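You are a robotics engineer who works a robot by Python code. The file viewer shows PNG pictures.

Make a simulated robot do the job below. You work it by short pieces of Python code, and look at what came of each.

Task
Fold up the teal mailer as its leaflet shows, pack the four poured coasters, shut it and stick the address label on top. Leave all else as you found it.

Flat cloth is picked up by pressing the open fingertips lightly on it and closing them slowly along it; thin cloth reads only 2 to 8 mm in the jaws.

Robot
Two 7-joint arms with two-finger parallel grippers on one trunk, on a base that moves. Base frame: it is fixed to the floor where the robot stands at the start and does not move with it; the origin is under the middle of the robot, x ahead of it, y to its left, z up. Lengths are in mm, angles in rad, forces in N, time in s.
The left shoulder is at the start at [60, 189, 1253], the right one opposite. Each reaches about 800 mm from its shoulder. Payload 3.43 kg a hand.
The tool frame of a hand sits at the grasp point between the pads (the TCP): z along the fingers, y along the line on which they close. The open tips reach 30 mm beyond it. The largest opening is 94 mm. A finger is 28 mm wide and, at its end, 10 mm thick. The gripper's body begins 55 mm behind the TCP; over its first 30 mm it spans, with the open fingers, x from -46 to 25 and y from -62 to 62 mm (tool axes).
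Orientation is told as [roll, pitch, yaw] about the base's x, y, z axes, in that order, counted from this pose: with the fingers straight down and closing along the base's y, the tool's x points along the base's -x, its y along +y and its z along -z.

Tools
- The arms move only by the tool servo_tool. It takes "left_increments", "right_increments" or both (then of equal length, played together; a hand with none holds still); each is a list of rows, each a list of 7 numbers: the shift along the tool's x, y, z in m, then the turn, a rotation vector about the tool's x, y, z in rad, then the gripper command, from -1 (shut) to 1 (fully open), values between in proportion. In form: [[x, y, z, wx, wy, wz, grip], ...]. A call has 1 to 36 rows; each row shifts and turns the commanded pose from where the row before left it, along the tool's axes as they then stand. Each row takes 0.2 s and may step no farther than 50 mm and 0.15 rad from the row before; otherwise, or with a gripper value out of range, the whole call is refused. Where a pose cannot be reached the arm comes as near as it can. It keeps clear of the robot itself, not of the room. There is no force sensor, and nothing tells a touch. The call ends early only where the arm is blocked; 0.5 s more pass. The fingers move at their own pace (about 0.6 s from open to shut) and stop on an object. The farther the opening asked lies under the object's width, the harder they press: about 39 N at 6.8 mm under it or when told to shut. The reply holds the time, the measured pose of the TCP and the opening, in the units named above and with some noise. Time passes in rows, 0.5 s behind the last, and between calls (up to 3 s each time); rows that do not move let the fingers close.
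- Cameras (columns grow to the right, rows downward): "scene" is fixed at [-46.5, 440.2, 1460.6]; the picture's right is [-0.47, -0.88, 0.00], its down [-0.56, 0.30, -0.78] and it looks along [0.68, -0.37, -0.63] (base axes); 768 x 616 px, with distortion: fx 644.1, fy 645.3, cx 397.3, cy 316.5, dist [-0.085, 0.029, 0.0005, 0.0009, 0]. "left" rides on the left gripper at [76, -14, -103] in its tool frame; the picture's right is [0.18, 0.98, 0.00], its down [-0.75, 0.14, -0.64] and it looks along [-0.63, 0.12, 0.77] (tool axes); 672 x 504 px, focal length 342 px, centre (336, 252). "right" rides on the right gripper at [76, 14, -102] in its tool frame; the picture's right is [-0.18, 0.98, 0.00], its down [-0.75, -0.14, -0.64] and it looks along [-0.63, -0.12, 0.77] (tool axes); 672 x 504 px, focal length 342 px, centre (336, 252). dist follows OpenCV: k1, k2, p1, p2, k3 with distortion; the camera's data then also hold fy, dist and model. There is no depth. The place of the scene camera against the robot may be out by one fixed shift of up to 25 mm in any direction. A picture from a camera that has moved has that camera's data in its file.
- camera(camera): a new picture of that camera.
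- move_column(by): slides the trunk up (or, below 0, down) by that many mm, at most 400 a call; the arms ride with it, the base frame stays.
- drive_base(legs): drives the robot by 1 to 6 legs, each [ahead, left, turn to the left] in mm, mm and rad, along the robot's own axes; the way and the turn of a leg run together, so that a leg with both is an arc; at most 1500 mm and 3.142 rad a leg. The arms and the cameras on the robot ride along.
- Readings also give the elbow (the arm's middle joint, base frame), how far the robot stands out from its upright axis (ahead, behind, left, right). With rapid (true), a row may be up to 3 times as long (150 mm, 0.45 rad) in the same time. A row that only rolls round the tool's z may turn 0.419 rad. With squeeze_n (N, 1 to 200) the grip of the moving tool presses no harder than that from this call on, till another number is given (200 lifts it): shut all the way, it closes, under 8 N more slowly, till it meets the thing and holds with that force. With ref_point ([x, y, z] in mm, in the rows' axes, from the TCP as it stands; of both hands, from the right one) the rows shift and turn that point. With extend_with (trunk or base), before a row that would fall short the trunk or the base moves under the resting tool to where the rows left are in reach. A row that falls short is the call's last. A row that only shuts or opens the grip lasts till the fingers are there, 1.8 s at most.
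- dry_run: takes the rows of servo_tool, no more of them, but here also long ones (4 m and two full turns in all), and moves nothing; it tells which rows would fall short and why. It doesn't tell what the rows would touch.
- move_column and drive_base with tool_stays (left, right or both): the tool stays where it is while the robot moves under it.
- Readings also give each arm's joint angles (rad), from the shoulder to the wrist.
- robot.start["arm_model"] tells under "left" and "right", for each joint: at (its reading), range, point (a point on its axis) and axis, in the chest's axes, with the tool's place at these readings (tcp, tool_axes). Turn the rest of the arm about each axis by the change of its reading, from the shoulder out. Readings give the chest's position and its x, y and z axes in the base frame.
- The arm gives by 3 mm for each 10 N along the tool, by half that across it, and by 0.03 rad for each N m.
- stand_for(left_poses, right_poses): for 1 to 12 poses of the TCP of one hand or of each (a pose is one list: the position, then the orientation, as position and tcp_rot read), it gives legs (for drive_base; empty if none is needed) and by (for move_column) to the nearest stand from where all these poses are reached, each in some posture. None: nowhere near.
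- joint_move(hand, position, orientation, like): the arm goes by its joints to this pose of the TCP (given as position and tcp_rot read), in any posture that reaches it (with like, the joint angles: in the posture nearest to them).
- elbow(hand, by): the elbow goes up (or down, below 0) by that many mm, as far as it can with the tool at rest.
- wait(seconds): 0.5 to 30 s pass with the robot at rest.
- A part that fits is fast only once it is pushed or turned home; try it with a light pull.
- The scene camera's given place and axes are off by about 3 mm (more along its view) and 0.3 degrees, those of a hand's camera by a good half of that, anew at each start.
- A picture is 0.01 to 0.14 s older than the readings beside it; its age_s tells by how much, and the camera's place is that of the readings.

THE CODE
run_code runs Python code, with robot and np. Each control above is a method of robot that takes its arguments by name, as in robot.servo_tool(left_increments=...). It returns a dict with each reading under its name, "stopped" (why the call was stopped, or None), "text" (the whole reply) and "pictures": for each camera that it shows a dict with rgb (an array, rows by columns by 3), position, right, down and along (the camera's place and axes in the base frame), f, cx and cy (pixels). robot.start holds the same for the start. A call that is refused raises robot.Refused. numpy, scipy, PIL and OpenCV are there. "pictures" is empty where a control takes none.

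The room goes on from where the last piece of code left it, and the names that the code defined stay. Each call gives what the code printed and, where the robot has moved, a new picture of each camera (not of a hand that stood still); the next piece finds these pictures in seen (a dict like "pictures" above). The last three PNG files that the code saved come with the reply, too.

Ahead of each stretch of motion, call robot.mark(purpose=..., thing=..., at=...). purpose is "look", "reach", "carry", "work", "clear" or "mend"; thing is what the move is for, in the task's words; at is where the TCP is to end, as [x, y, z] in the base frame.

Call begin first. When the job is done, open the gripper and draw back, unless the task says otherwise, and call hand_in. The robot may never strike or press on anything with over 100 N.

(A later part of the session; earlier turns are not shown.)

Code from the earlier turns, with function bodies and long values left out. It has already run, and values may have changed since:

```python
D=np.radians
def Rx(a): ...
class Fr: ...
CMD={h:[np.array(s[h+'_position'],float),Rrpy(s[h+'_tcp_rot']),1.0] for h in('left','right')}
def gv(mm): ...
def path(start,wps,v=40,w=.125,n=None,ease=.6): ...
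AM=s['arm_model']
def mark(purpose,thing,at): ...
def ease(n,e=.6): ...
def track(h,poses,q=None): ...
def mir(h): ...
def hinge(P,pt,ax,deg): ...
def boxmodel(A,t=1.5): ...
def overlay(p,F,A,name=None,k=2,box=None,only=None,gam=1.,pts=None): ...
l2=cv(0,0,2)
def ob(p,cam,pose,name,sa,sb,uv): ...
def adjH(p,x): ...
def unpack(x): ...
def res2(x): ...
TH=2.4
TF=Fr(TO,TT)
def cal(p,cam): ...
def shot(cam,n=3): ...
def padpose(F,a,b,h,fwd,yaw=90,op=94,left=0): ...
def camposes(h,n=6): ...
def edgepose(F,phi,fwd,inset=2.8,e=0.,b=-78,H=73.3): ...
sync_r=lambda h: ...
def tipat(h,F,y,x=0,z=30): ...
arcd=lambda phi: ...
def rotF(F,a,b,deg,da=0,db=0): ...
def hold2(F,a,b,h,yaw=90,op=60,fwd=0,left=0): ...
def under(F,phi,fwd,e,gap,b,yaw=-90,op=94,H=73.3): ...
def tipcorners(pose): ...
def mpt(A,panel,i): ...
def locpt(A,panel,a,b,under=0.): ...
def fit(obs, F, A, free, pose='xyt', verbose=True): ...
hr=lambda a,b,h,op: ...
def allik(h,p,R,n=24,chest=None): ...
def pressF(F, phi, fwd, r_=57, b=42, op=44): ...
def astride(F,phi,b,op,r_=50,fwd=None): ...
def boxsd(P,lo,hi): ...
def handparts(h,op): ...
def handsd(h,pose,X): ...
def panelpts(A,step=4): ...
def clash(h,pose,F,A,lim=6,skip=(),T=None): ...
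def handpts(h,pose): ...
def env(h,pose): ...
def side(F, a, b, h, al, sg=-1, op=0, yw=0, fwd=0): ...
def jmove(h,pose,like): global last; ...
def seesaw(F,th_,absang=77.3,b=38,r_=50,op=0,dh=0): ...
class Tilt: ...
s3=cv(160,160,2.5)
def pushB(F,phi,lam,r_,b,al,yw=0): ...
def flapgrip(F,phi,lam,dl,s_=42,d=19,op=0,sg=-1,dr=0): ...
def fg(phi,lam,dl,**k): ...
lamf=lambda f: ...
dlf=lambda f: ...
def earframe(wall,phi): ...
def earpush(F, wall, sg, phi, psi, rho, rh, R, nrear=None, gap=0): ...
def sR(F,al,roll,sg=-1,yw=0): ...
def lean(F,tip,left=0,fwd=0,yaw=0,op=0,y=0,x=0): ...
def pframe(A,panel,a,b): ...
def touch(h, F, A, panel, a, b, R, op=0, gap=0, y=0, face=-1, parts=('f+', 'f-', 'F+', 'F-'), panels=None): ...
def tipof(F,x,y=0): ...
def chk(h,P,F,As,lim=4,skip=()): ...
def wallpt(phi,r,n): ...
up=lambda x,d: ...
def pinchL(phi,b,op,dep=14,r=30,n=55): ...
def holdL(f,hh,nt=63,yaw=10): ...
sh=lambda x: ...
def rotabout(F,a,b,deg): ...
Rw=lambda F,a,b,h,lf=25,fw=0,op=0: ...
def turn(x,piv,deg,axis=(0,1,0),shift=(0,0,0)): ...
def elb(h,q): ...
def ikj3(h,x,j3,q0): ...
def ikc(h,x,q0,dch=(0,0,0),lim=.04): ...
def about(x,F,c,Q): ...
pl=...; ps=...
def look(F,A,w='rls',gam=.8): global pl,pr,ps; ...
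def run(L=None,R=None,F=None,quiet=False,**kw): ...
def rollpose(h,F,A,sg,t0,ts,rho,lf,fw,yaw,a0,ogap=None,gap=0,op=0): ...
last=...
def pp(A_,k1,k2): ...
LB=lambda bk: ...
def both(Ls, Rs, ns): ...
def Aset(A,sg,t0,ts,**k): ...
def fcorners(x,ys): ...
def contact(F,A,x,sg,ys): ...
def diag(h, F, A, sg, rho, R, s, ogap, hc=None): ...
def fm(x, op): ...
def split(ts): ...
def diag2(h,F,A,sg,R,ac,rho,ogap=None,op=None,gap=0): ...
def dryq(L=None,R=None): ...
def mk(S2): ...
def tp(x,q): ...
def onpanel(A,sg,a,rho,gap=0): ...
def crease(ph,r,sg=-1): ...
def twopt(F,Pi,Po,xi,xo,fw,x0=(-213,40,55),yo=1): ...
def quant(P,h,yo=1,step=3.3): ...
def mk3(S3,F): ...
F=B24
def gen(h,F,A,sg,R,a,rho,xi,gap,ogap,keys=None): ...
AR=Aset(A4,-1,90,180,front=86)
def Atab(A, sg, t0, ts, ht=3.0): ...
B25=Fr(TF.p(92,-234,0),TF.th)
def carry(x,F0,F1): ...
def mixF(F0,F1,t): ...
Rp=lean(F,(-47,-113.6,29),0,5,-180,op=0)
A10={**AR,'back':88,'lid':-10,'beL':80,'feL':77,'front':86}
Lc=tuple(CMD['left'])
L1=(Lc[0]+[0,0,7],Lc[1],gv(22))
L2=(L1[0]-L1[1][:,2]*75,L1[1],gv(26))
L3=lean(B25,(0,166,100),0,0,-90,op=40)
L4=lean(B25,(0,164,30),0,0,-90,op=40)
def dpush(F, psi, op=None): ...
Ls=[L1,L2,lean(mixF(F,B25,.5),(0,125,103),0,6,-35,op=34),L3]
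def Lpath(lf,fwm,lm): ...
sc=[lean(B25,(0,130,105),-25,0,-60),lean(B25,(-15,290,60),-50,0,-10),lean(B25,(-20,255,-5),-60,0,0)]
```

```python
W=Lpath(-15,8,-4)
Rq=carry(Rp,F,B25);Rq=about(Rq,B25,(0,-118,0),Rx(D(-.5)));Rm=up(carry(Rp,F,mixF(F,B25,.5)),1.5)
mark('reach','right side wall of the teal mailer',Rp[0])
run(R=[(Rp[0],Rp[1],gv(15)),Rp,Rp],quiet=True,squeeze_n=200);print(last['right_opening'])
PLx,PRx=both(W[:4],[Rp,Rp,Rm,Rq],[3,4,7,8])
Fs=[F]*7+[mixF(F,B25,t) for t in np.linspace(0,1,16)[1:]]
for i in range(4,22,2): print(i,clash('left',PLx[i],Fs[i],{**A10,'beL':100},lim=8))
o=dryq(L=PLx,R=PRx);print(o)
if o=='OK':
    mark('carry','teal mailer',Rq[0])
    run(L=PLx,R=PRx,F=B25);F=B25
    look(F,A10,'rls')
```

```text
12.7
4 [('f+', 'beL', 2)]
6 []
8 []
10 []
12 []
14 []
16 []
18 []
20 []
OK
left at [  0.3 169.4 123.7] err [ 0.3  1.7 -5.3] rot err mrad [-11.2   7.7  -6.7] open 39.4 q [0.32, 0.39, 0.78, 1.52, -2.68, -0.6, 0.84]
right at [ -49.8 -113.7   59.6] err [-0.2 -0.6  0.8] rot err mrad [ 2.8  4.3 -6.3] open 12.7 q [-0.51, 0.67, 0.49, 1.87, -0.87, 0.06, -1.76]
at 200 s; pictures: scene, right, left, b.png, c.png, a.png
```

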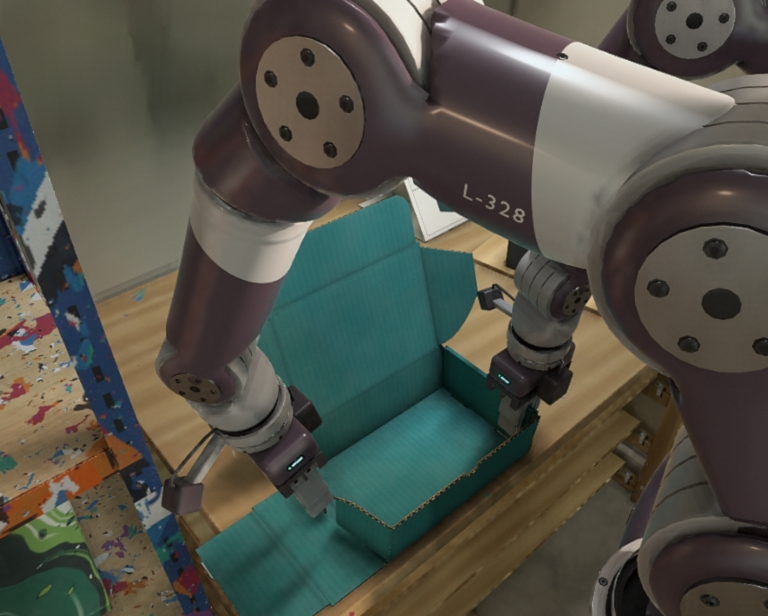

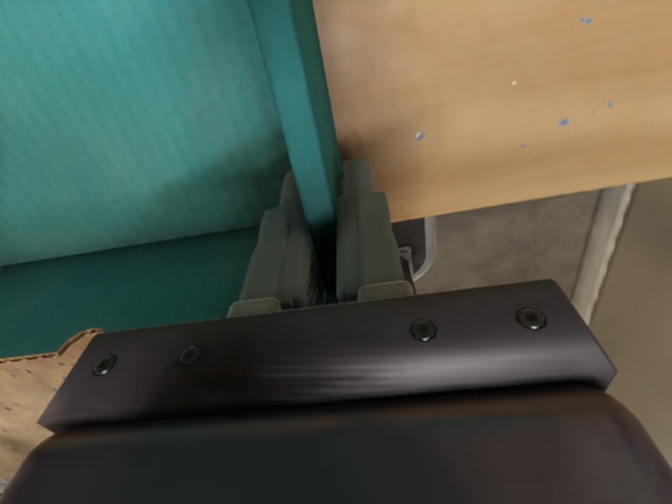

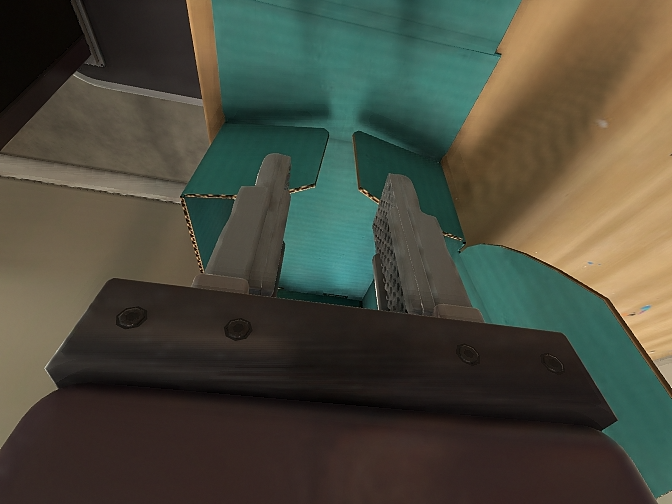

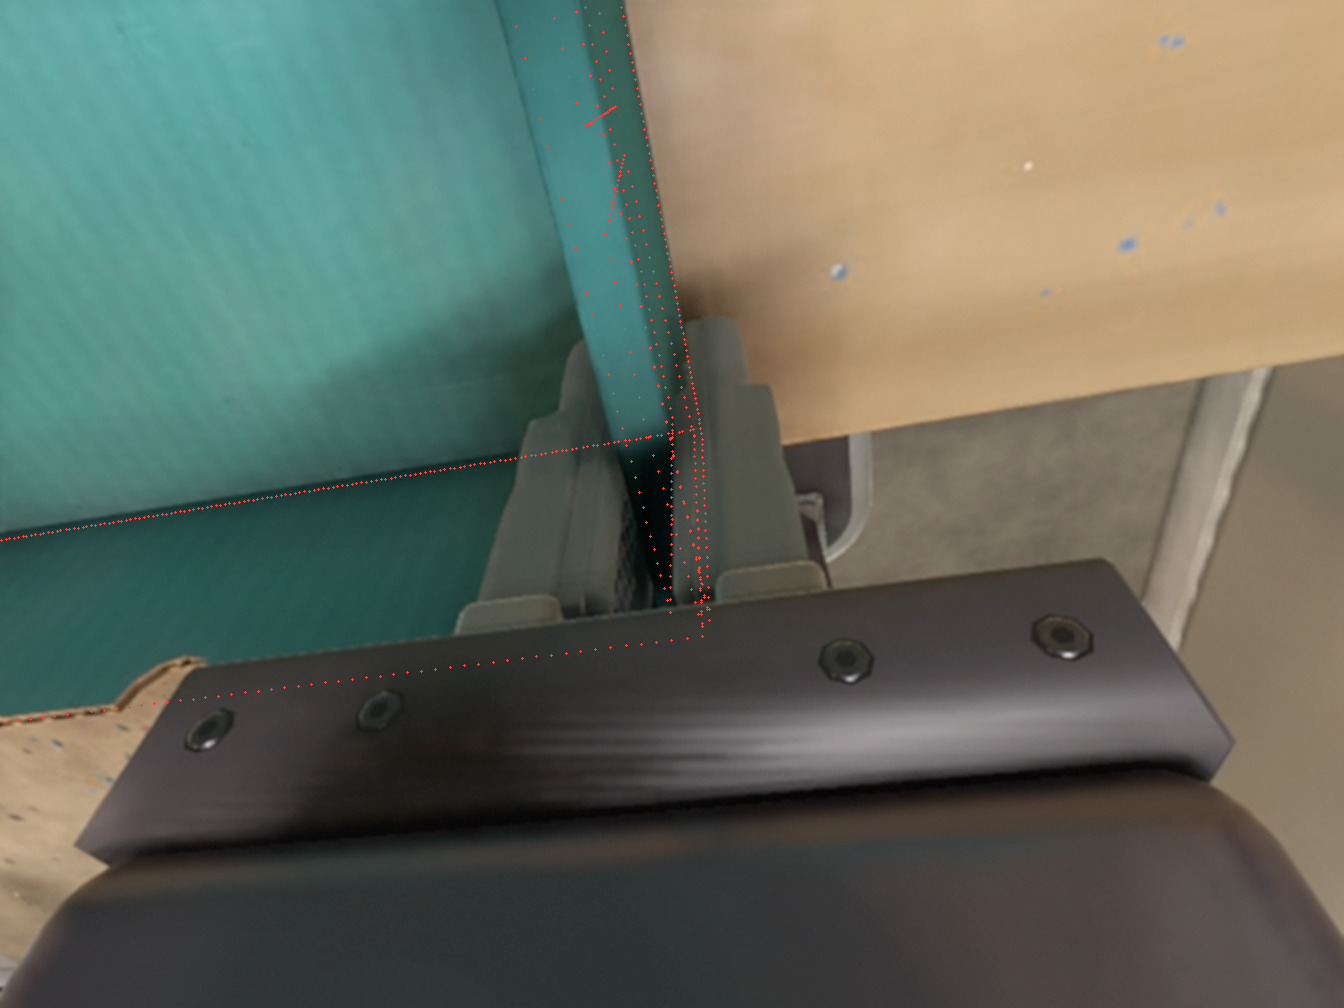

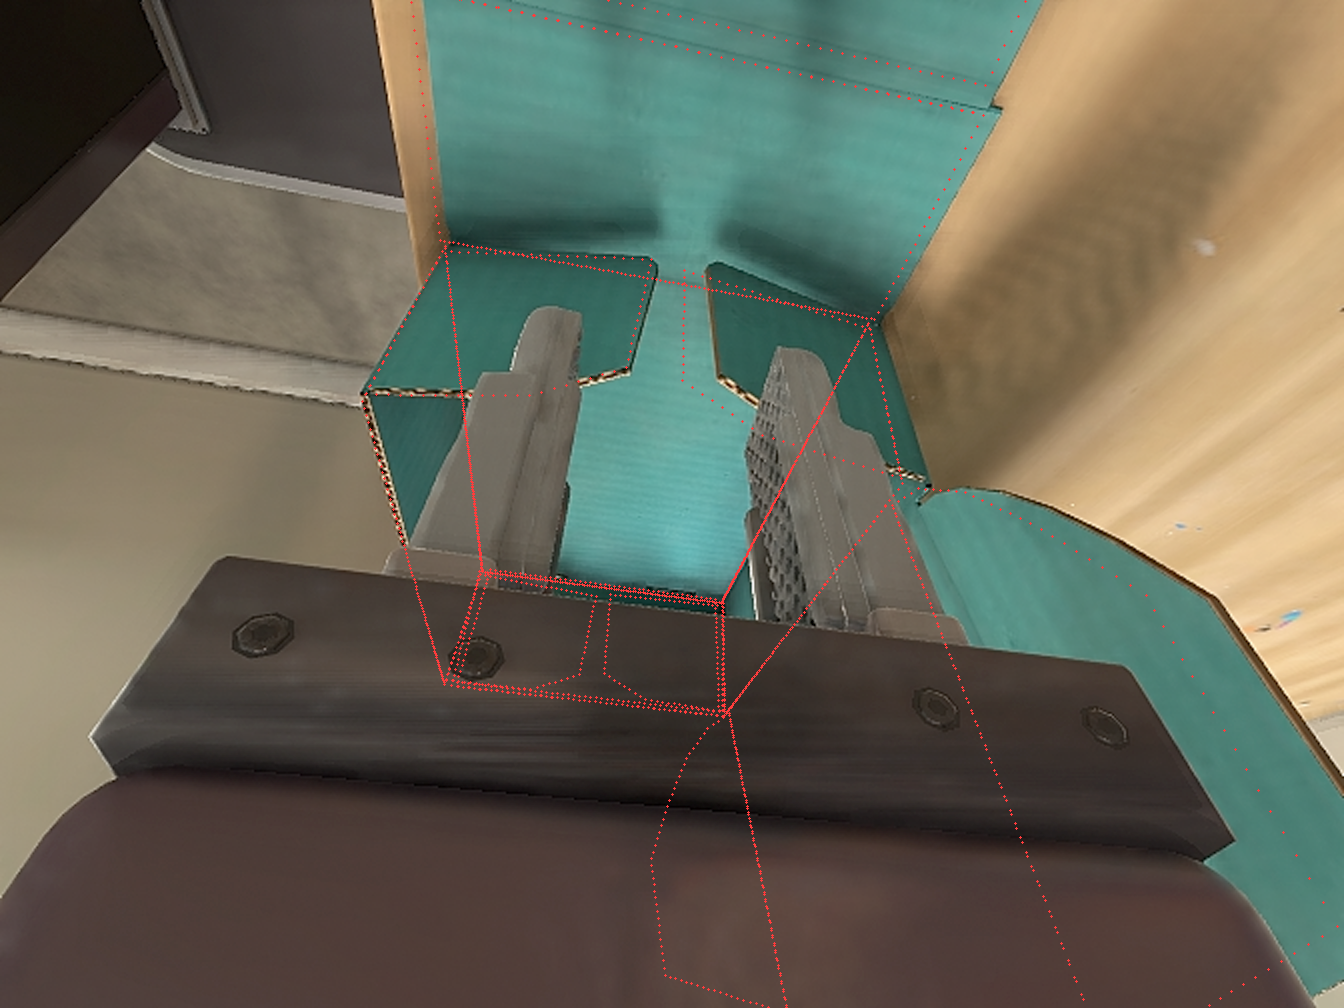

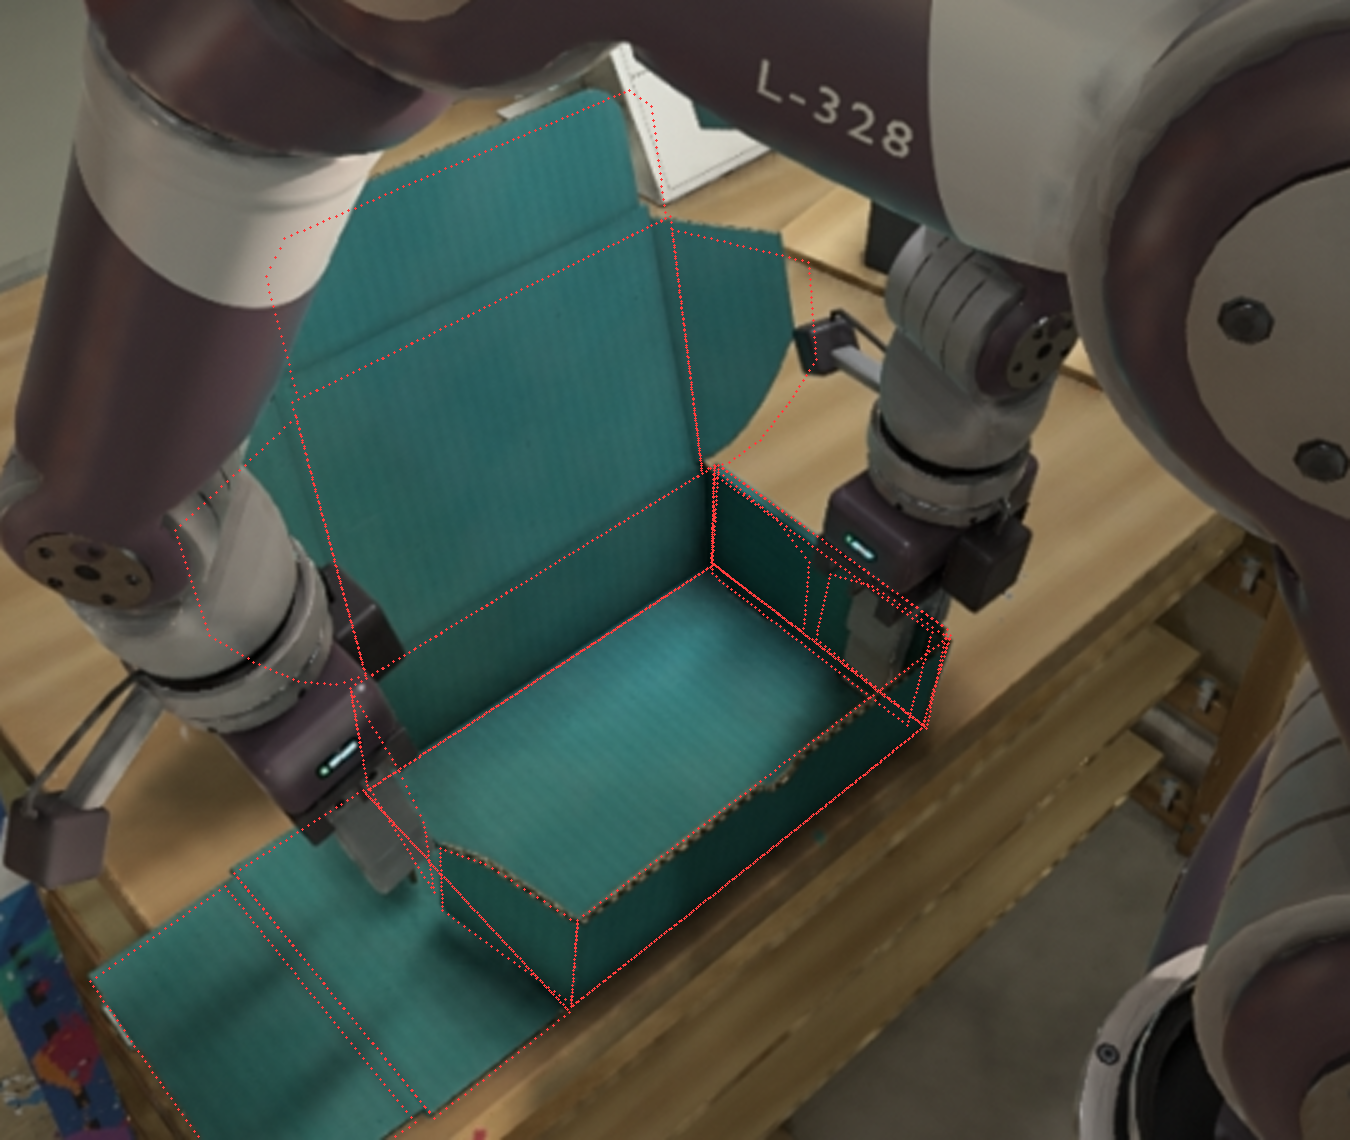

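```python
obs=[(ps,'inL',70.5,269.5,s3(91,977)),(ps,'outL',77.5,191,s3(231,870)),(ps,'outL',-77.5,191,s3(433,1114)),(ps,'front',-149.5,116,s3(580,921)),(ps,'feL',-131,188,s3(440,845)),(ps,'lid',297,-107,s3(648,206)),(ps,'dustR',268,-171,s3(780,233)),(ps,'back',149,-116,s3(707,461)),(ps,'floor',-76,-118,s3(925,727)),
(pl,'feL',-80,188,l2(658,260)),(pl,'feL',-131,188,l2(631,373)),(pl,'beL',80,188,l2(706,263)),(pl,'beL',131,188,l2(717,377)),(pl,'front',-149.5,116,l2(364,393)),(pl,'back',149,116,l2(931,487)),(pl,'outL',77.5,191,l2(1002,110)),(pl,'dustL',214,171,l2(1216,597)),(pl,'outL',-77.5,118,l2(443,241))]
B26,A11=fit(obs,F,A10,['front','back','lid','feL','beL','dustL','dustR'],pose='all')
B26,A11=fit(obs,F,A10,['front','back','lid','feL','beL','dustL','dustR'],pose='xyt')
F=B26
for k in('beL','feL','dustL'): print(k,boxmodel(A11)[k].round(0).tolist())
print(TF.inv(F.p(70,269.5,0)),TF.inv(F.p(-70,269.5,0)))
```

```text
shift [ 2.   0.8 -0.5] rot [ 0.2 -0.4 -0.1] {'front': np.float64(85.1), 'back': np.float64(83.0), 'lid': np.float64(-8.7), 'feL': np.float64(77.9), 'beL': np.float64(73.5), 'dustL': np.float64(-3.5), 'dustR': np.float64(29.5)} res [-2.2  0.1 -0.5 -0.2 -1.7  0.6 -2.1  0.  -0.4 -0.1 -0.2  0.4  0.2 -0.2
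 -1.4 -0.6 -2.2 -0.2 -0.1  1.5 -0.9 -0.9 -1.2 -0.6  0.9  0.6  0.   2.
 -1.6 -0.3 -4.4  2.6 -0.  -0.2  1.8 -1.9]
shift [1.5 0.8 0. ] rot [ 0.  -0.  -0.3] {'front': np.float64(84.8), 'back': np.float64(83.2), 'lid': np.float64(-8.7), 'feL': np.float64(77.7), 'beL': np.float64(73.7), 'dustL': np.float64(-3.1), 'dustR': np.float64(29.3)} res [-2.  -0.1 -0.3 -0.2 -2.1  0.3 -2.5 -0.2 -0.9 -0.2 -0.1  0.4  0.3 -0.3
 -1.  -0.5 -1.6 -0.3 -0.1  1.5 -0.7 -0.9 -1.3 -0.4  1.2  0.6 -0.3  2.4
 -1.5 -0.6 -4.5  2.8 -0.1 -1.3  1.4 -1.5]
beL [[76.0, 116.0, 5.0], [8.0, 136.0, 15.0], [14.0, 136.0, 65.0], [39.0, 129.0, 75.0], [84.0, 116.0, 73.0]]
feL [[-76.0, 116.0, 5.0], [-6.0, 131.0, 13.0], [-11.0, 131.0, 64.0], [-36.0, 126.0, 74.0], [-82.0, 116.0, 73.0]]
dustL [[85.0, 107.0, 77.0], [87.0, 122.0, 80.0], [91.0, 139.0, 93.0], [98.0, 156.0, 114.0], [105.0, 171.0, 137.0], [120.0, 171.0, 189.0], [122.0, 107.0, 211.0]]
[165.1  35.8   0. ] [25.1 36.7  0. ]
at 200 s; pictures: none, as the robot has not moved
```

```python
E=lambda b,h,op:lean(F,(.5,b,h),-15,0,-90,op=op)
Wp=[E(160,50,40),E(146,24,40),E(90,22,40),E(66,22,60),E(52,22,80),E(43,22,94)]
chk('left',Wp,F,[A11,A11]+[{**A11,'feL':p,'beL':p} for p in(118,140,153,164)],lim=4)
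P=path(tuple(CMD['left']),Wp,v=22);P=quant(P,'left',yo=0);P[-1]=Wp[-1];print([round((x[2]+1)*47) for x in P])
o=dryq(L=P);print(o)
if o=='OK':
    mark('work','left ears of the teal mailer',Wp[-1][0])
    run(L=P+[P[-1]],F=F)
    look(F,{**A11,'feL':164,'beL':164},'ls')
```

```text
[  1. 160.  50.] op 40 [] (46, 546, 127)
[  1. 146.  24.] op 40 [('f+', 'beL', 1)] (20, 529, 130)
[ 1. 90. 22.] op 40 [('f-', 'feL', -4), ('F-', 'feL', -4), ('f+', 'beL', -4), ('F+', 'beL', -3)] (18, 474, 154)
[ 0. 66. 22.] op 60 [('f-', 'feL', -5), ('F-', 'feL', -4), ('f+', 'beL', -5), ('F+', 'beL', -4)] (18, 451, 166)
[ 0. 52. 22.] op 80 [('f-', 'feL', -4), ('F-', 'feL', -5), ('f+', 'beL', -4), ('F+', 'beL', -5)] (18, 437, 174)
[ 1. 43. 22.] op 94 [('f-', 'feL', 1), ('F-', 'feL', -1), ('f+', 'beL', 1), ('F+', 'beL', 0)] (18, 428, 179)
[40, 40, 40, 40, 40, 40, 40, 57, 80, 94]
OK
left at [ 2.2 51.3 49.9] err [ 1.7  0.5 -1.1] rot err mrad [-1.2 10.6 -6.5] open 93.7 q [-0.0, 0.56, 0.86, 1.44, -2.38, -0.39, 0.84]
right at [ -50.5 -114.7   59.6] err [-0.  -0.5  0.8] rot err mrad [ 2.7  4.3 -8.3] open 12.7 q [-0.51, 0.67, 0.5, 1.87, -0.87, 0.06, -1.76]
at 203 s; pictures: scene, left, c.png, a.png
```

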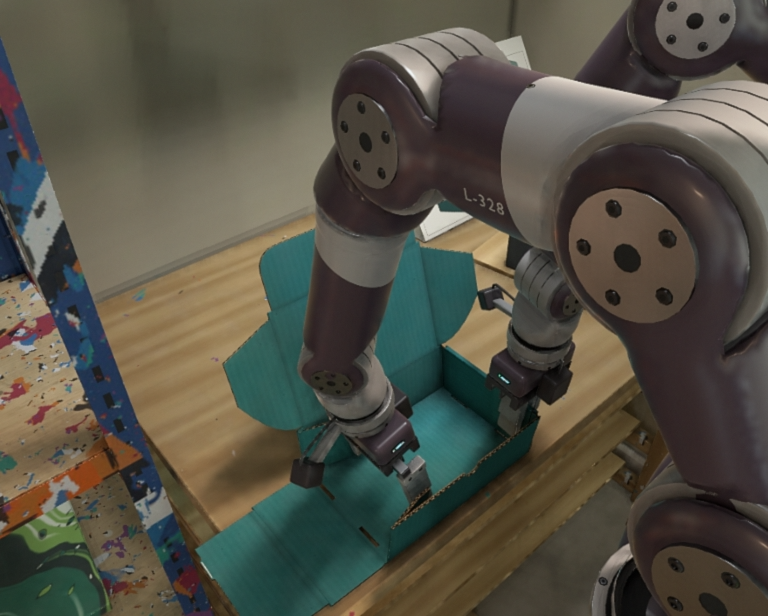

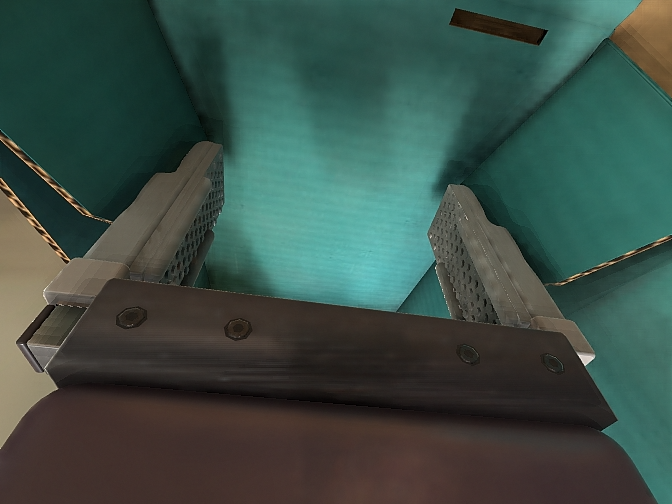

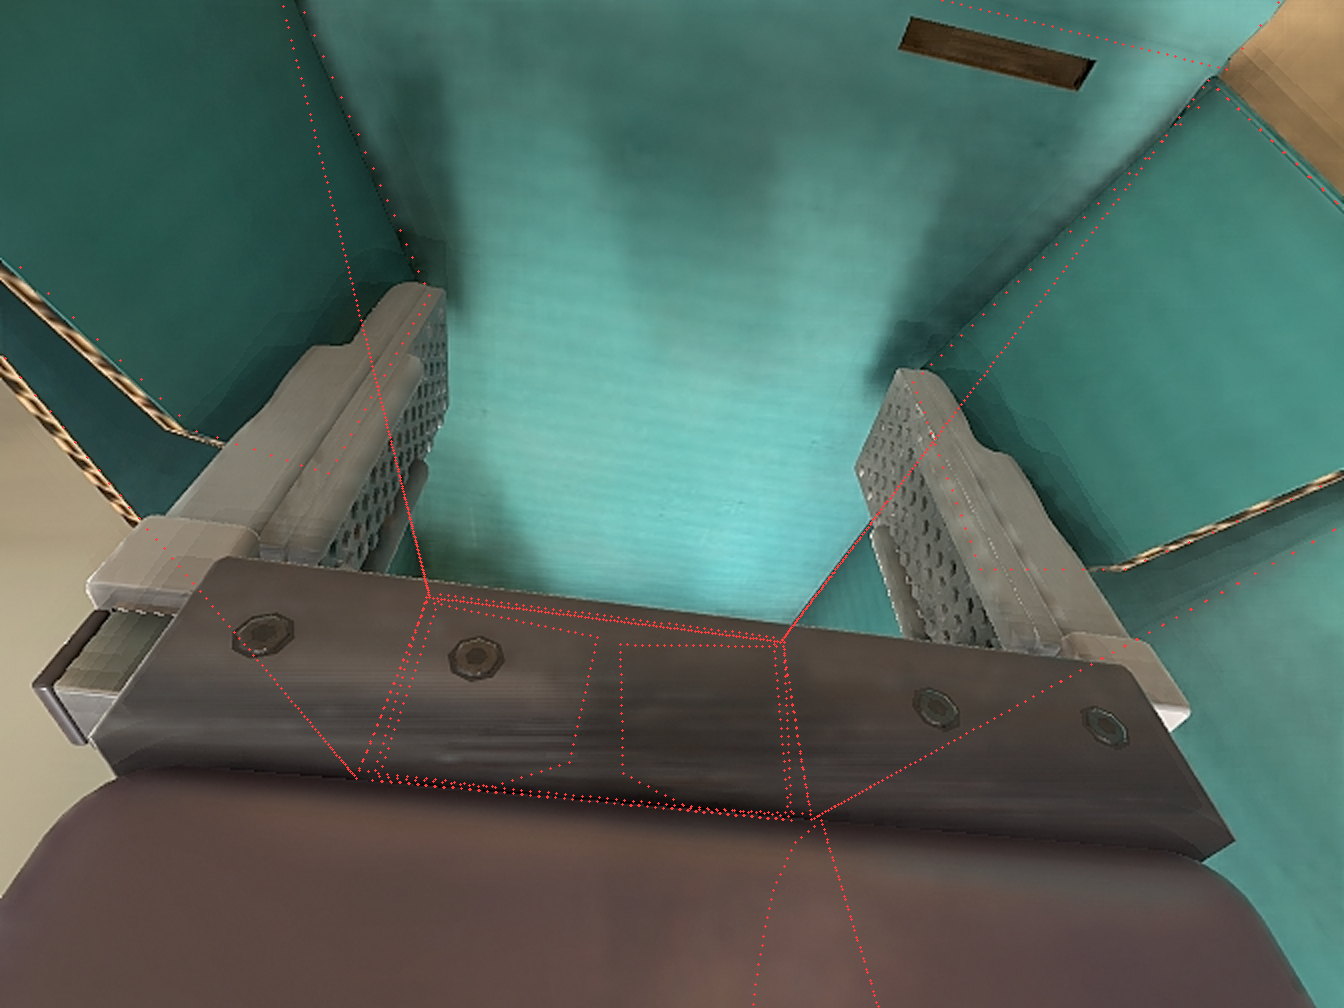

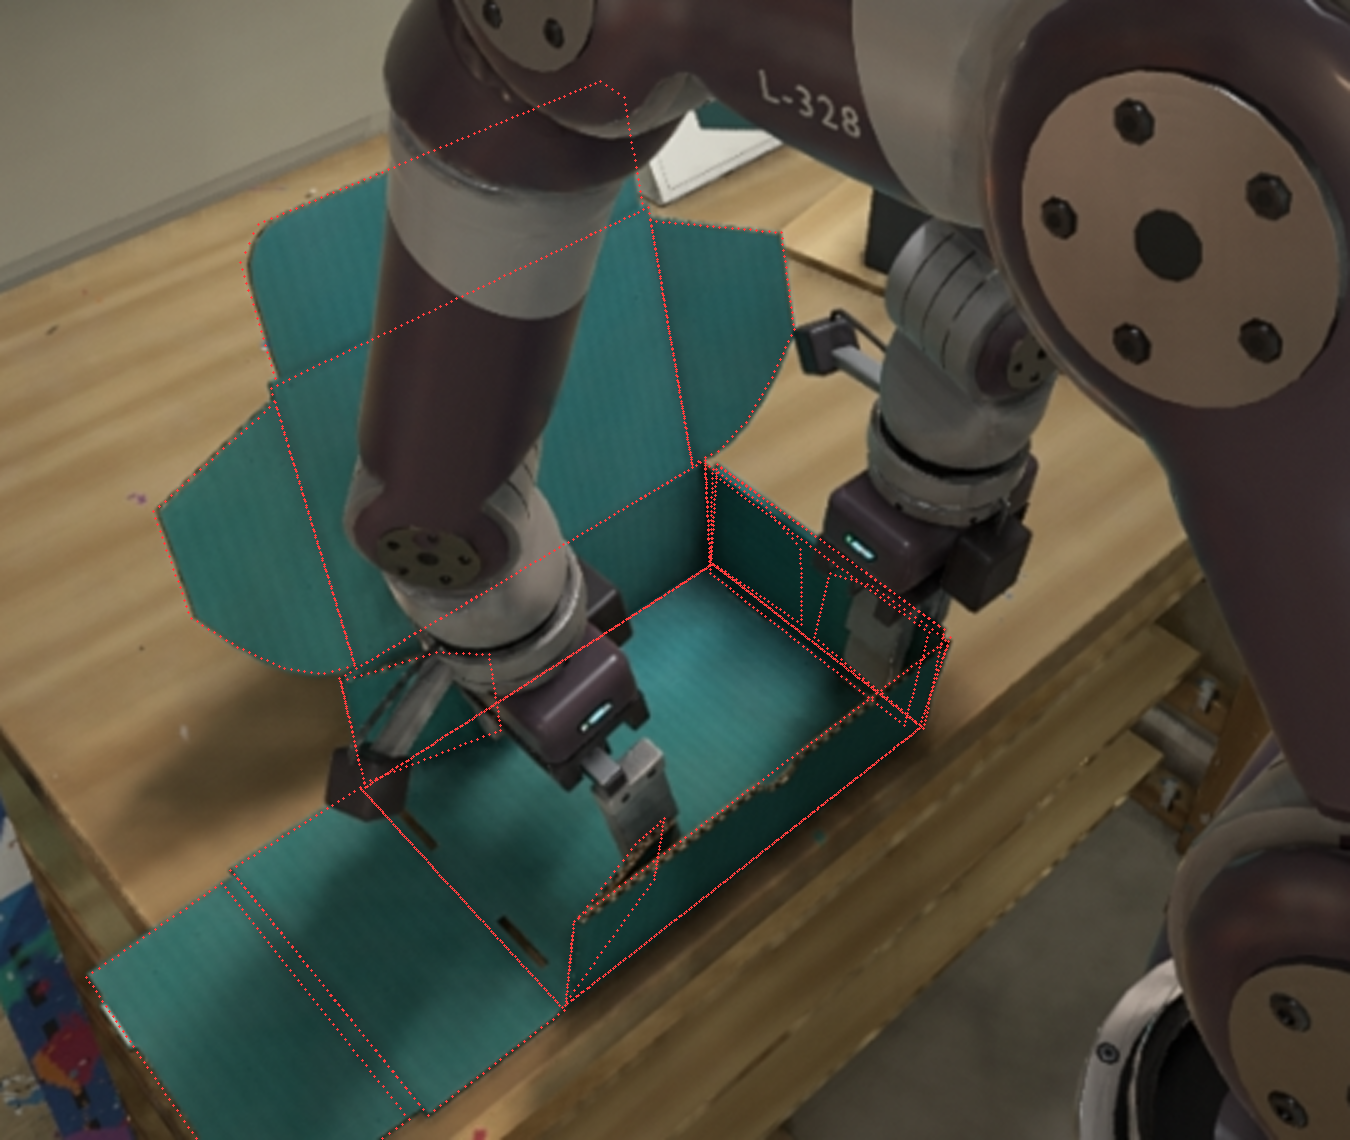

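```python
def gen2(h,F,A,sg,R,a,rho,gap,og=None,op=0):
    S='L' if sg>0 else 'R';Rl=F.R.T@R;yo=np.sign(Rl[1,1]*sg)
    o,ea,eb,n=pframe(A,'in'+S,a,sg*(198+rho));K=np.array([[xx,-yo*tt,0] for xx in(-11,11) for tt in(0,7)])@Rl.T
    c=o-n*(TH/2+gap+max(0,(K@n).max()))
    mkp=lambda op:(F.p(c-Rl@np.array([0,-yo*(op/2+1),28.5])),R,gv(op))
    if og is None: return mkp(op)
    for op in np.arange(0,94,.5):
        x=mkp(op);Z=np.array([F.inv(x[0]+R@[0,yo*op/2,z]) for z in np.linspace(30,-50,41)]);Z=Z[(Z[:,2]<76)|(np.arange(41)==0)]
        if (sg*Z[:,1]).min()>=119.2+og: break
    return x
AL={**A11,'feL':92,'beL':92}
KL=[];ALs=[]
for t0,ts,rho,lf in[(0,0,58,50),(12,7,58,50),(26,13,59,50)]:
    A_=Aset(AL,1,t0,ts);KL.append(touch('left',F,A_,'inL',-20,198+rho,F.rot(0,3,-lf),op=0,y=-5,gap=0));ALs.append(A_)
for t0,ts,lf,fw,g,og in[(45,20,49,3,0,None),(68,27,47,3,0,None),(88,34,45,3,0,None),(90,55,40,4,-1,-14),(90,78,33,4,-1.5,4),(90,100,25,5,-1.5,2),(90,122,15,6,-1.5,0),(90,140,4,7,-1.5,1),(90,153,-6,7,-1.5,2),(90,164,-9,7,-2,2),(90,173,-10,7,-2,2),(90,181,-10,7,-2,2)]:
    A_=Atab(AL,1,t0,ts,4.2);KL.append(gen2('left',F,A_,1,F.rot(0,fw,-lf),-20,53,g,og));ALs.append(A_)
chk('left',KL,F,ALs,lim=3)
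Wb=[E(52,22,80),E(66,22,60),E(92,24,40),E(140,40,30),lean(F,(-8,215,62),-30,1,-55,op=10),lean(F,(-18,296,25),-47,3,-8,op=0),lean(F,(-20,284,-20),-50,3,0,op=0)]
chk('left',Wb[3:],F,AL)
print(dryq(L=Wb+KL));print(track('left',path(tuple(CMD['left']),Wb+KL))[::3].round(2))
```

```text
Traceback (most recent call last):
  File "code166", line 17, in <module>
    A_=Atab(AL,1,t0,ts,4.2);KL.append(gen2('left',F,A_,1,F.rot(0,fw,-lf),-20,53,g,og));ALs.append(A_)
  File "code154", line 8, in Atab
    return A_
           ^^
UnboundLocalError: cannot access local variable 'A_' where it is not associated with a value
at 203 s; pictures: none, as the robot has not moved
```

```python
KL=KL[:3];ALs=ALs[:3]
for t0,ts,lf,fw,g,og in[(45,20,49,3,0,None),(68,27,47,3,0,None),(88,34,45,3,0,None),(90,55,40,4,-1,-14),(90,78,33,4,-1.5,4),(90,100,25,5,-1.5,2),(90,122,15,6,-1.5,0),(90,140,4,7,-1.5,1),(90,153,-6,7,-1.5,2),(90,164,-9,7,-2,2),(90,173,-10,7,-2,2),(90,181,-10,7,-2,2)]:
    A_=Atab(AL,1,t0,ts,4.2) if ts>100 else Aset(AL,1,t0,ts);KL.append(gen2('left',F,A_,1,F.rot(0,fw,-lf),-20,53,g,og));ALs.append(A_)
chk('left',KL,F,ALs,lim=3)
Wb=[E(52,22,80),E(66,22,60),E(92,24,40),E(140,40,30),lean(F,(-8,215,62),-30,1,-55,op=10),lean(F,(-18,296,25),-47,3,-8,op=0),lean(F,(-20,284,-20),-50,3,0,op=0)]
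chk('left',Wb[3:],F,AL)
print(dryq(L=Wb+KL));print(track('left',path(tuple(CMD['left']),Wb+KL))[::3].round(2))
```

```text
[-20. 259. -22.] op 0 [('f-', 'inL', 1)] (99, 663, 160)
[-20. 258.  23.] op 0 [('f-', 'inL', 1)] (99, 660, 159)
[-20. 243.  67.] op 0 [('f-', 'inL', 1)] (99, 645, 160)
[-20. 202. 103.] op 0 [('f-', 'inL', -1)] (95, 605, 160)
[-20. 146. 129.] op 0 [('f-', 'inL', 1)] (120, 552, 160)
[-20.  91. 126.] op 0 [('f+', 'inL', 2), ('f-', 'inL', 0)] (118, 499, 164)
[-20.  87.  94.] op 47 [('f+', 'feL', 1), ('f+', 'outL', 3), ('f+', 'rollL', -4), ('f+', 'inL', -4), ('f-', 'inL', 0)] (71, 476, 169)
[-20.  92.  67.] op 76 [('f-', 'inL', 1)] (39, 464, 171)
[-20.  90.  51.] op 69 [('f-', 'inL', 1)] (31, 463, 181)
[-20.  93.  39.] op 55 [('f+', 'outL', 1), ('f-', 'inL', 0)] (27, 469, 197)
[-20.  99.  32.] op 43 [('f+', 'outL', 2), ('f-', 'inL', 0)] (27, 463, 205)
[-20. 107.  29.] op 38 [('f-', 'inL', 0)] (24, 453, 211)
[-20. 113.  26.] op 32 [('f-', 'inL', -1)] (19, 453, 211)
[-20. 118.  26.] op 24 [('f-', 'inL', -1)] (20, 455, 209)
[-20. 122.  25.] op 16 [('f-', 'feL', 0), ('f-', 'inL', -2), ('F-', 'inL', 3)] (20, 459, 207)
[  1. 140.  40.] op 30 [] (36, 525, 132)
[ -8. 215.  62.] op 10 [] (52, 608, 127)
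[-18. 296.  25.] op 0 [] (99, 696, 156)
[-20. 284. -20.] op 0 [] (99, 688, 160)
OK
[[ 0.   0.6  0.8  1.4 -2.4 -0.4  0.9  0. ]
 [ 0.3  0.6  0.8  1.4 -2.6 -0.5  0.8  0. ]
 [ 0.5  0.6  0.7  1.4 -2.5 -0.7  1.   0. ]
 [ 0.6  0.8  0.6  1.3 -2.6 -0.9  1.2  0. ]
 [ 0.8  1.   0.5  1.1 -2.6 -1.1  1.6  0. ]
 [ 0.8  1.2  0.4  1.  -2.6 -1.3  1.8  0. ]
 [ 0.8  1.1  0.4  1.1 -2.5 -1.2  1.9  0. ]
 [ 0.6  0.7  0.5  1.5 -2.4 -1.1  1.9  0. ]
 [ 0.4  0.6  0.7  1.6 -2.1 -0.8  1.8  0. ]
 [ 0.2  0.5  0.8  1.7 -2.  -0.4  1.8  0. ]
 [-0.1  0.6  0.6  1.8 -1.9  0.1  1.9  0. ]]
at 203 s; pictures: scene
```

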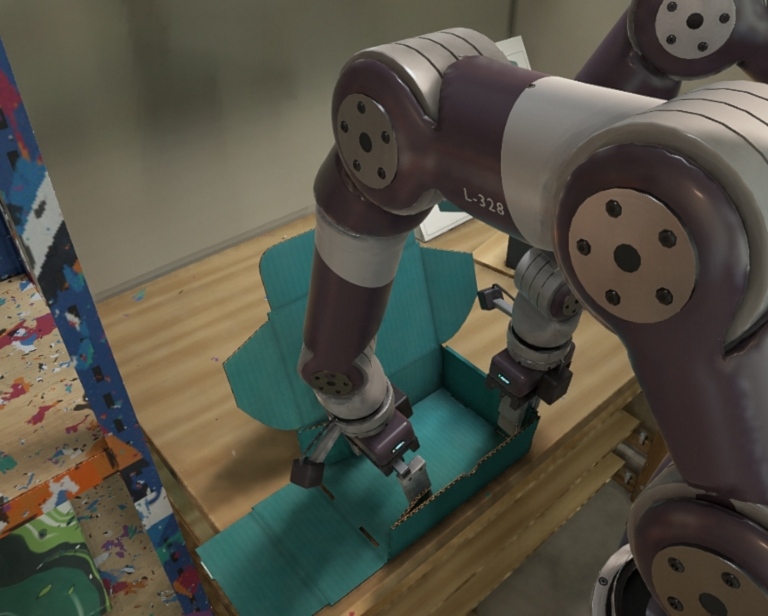

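```python
r_=robot.wait(seconds=6);last={**last,**r_}
P=path(tuple(CMD['left']),Wb[:3],v=22,ease=.3);P2=path(Wb[2],Wb[3:],v=42,ease=.3)
PP_=quant(P+P2,'left',yo=0);PP_[-1]=Wb[-1];print(len(PP_),[round((x[2]+1)*47) for x in PP_])
o=dryq(L=PP_);print(o)
if o=='OK':
    mark('reach','left side flap of the teal mailer',Wb[-1][0])
    run(L=PP_,F=F)
    look(F,AL,'ls')
```

```text
20 [78, 59, 48, 40, 34, 29, 25, 21, 18, 14, 10, 10, 10, 6, 6, 6, 2, 2, 2, 0]
OK
left at [-20.5 308.6  -3.5] err [ 1.1  1.7 -2.8] rot err mrad [-4.   9.5 -1.6] open 0.1 q [0.84, 1.43, 0.29, 0.86, -2.54, -1.31, 1.94]
right at [ -49.7 -114.1   61.6] err [0.8 0.  2.8] rot err mrad [ 4.7  2.3 -8.2] open 12.7 q [-0.51, 0.66, 0.5, 1.86, -0.87, 0.06, -1.76]
at 214 s; pictures: scene, left, c.png, a.png
```

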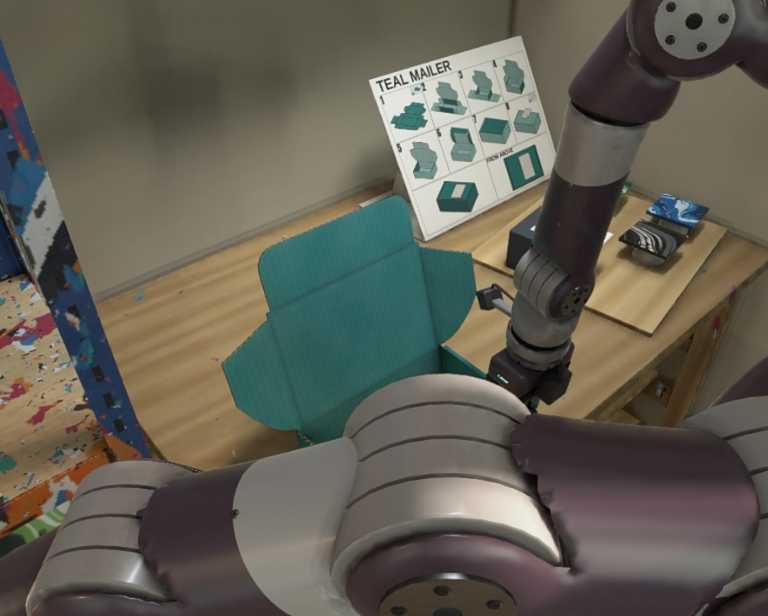

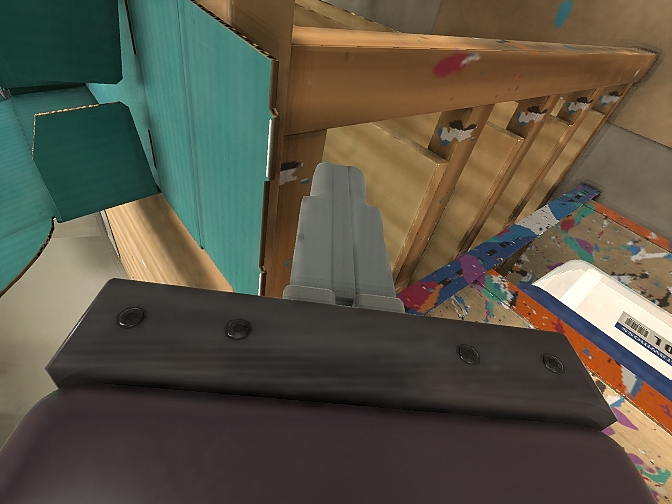

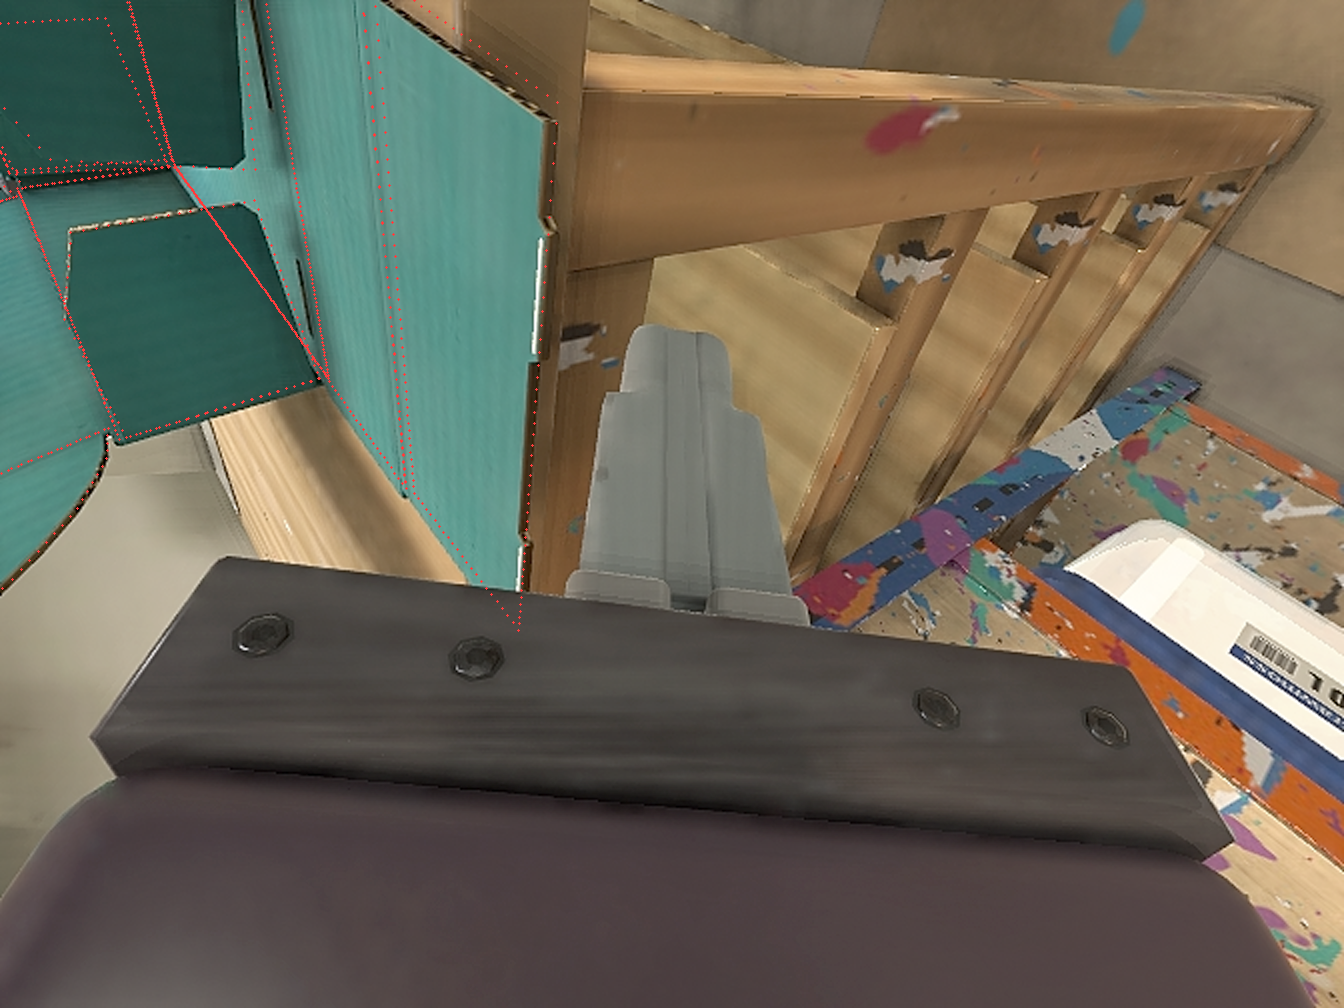

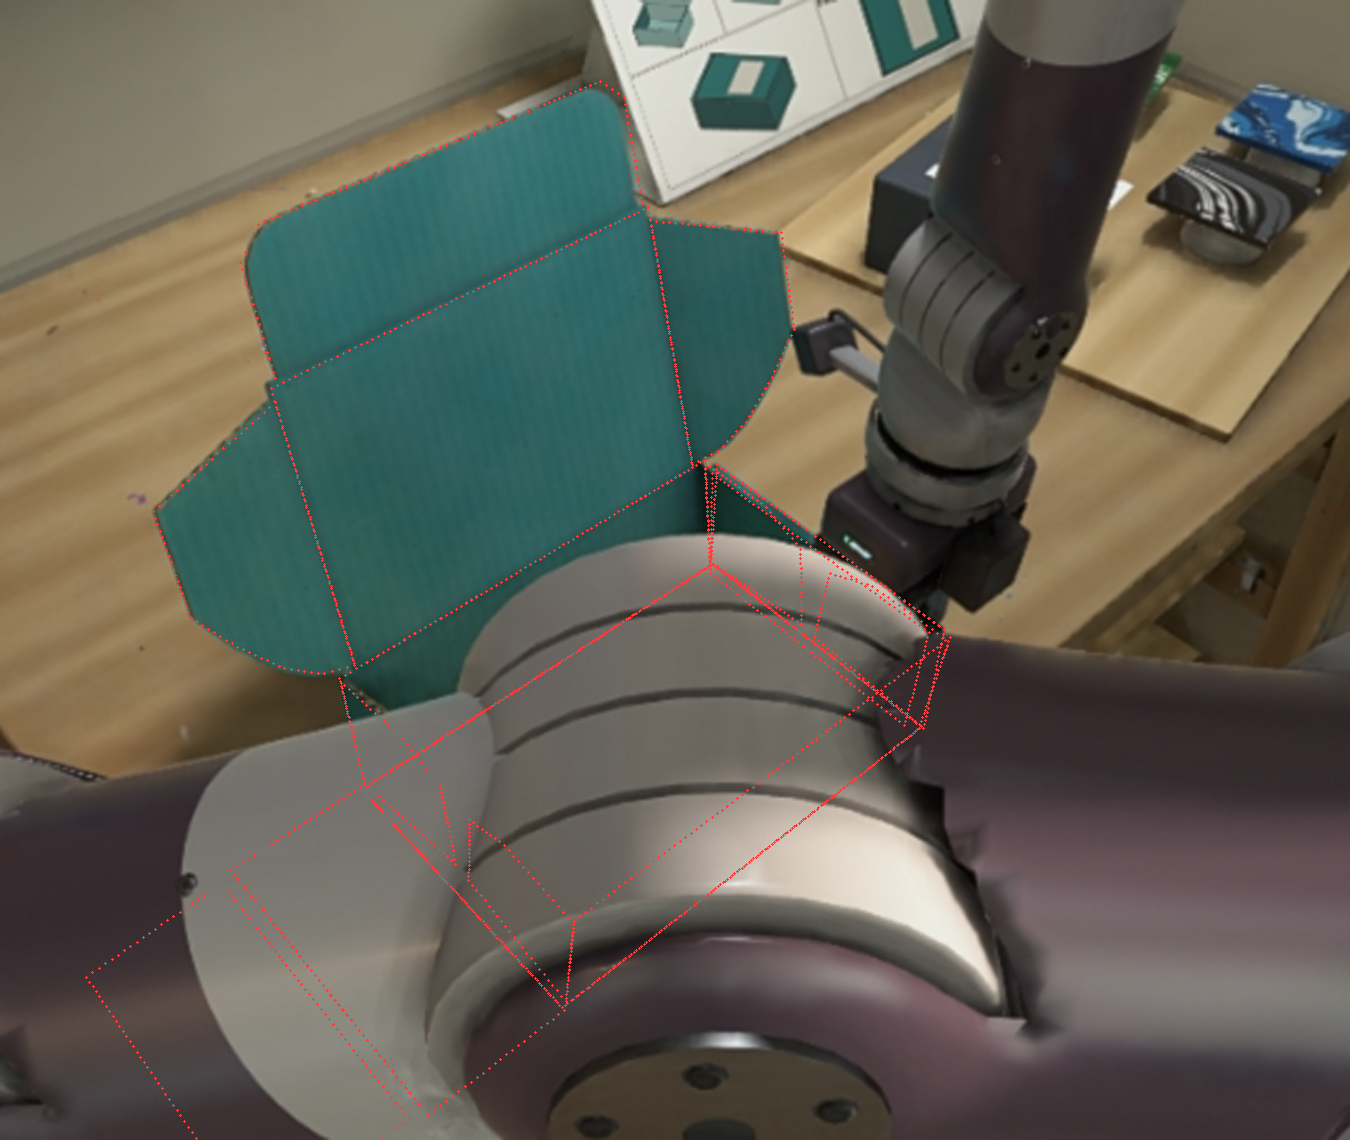

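```python
ps_full=ps
KL=KL[:3];ALs=ALs[:3]
for t0,ts,lf,fw,g,og,op in[(45,20,49,3,0,None,0),(68,27,47,3,0,None,8),(87,34,44,3,0,None,58),(90,55,38,4,-1,5,0),(90,78,32,4,-1.5,4,0),(90,100,25,5,-1.5,2,0),(90,122,15,6,-1.5,0,0),(90,140,4,7,-1.5,1,0),(90,153,-6,7,-1.5,2,0),(90,164,-9,7,-2,2,0),(90,173,-10,7,-2,2,0),(90,181,-10,7,-2,2,0)]:
    A_=Atab(AL,1,t0,ts,4.2) if ts>100 else Aset(AL,1,t0,ts);KL.append(gen2('left',F,A_,1,F.rot(0,fw,-lf),-20,53,g,og,op));ALs.append(A_)
chk('left',KL[3:9],F,ALs[3:9],lim=3)
P=path(tuple(CMD['left']),KL[:6],v=26);P=quant(P,'left',yo=0);P[-1]=KL[5];print(len(P),[round((x[2]+1)*47) for x in P])
o=dryq(L=P);print(o)
if o=='OK':
    mark('work','left side wall of the teal mailer',KL[5][0])
    run(L=P,F=F)
    look(F,ALs[5],'ls')
```

```text
[-20. 202. 103.] op 0 [('f-', 'inL', -1)] (95, 605, 160)
[-20. 149. 126.] op 8 [('f-', 'inL', 1)] (114, 552, 161)
[-20. 115. 107.] op 58 [('f-', 'inL', 0)] (79, 501, 162)
[-20.  97.  88.] op 70 [('f-', 'inL', 0)] (59, 476, 169)
[-20.  92.  68.] op 75 [('f-', 'inL', 1)] (41, 464, 172)
[-20.  90.  51.] op 69 [('f-', 'inL', 1)] (31, 463, 181)
12 [0, 0, 0, 0, 0, 0, 0, 0, 6, 18, 45, 58]
OK
left at [-21.4 138.6 127.4] err [ 0.1  3.1 -0.9] rot err mrad [-5.9 14.5 -3. ] open 57.7 q [0.5, 0.63, 0.59, 1.62, -2.23, -0.93, 1.87]
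right at [ -49.4 -114.2   61.6] err [ 1.1 -0.1  2.8] rot err mrad [ 4.7  2.3 -6.2] open 12.7 q [-0.51, 0.67, 0.5, 1.86, -0.87, 0.06, -1.76]
at 217 s; pictures: scene, left, c.png, a.png
```

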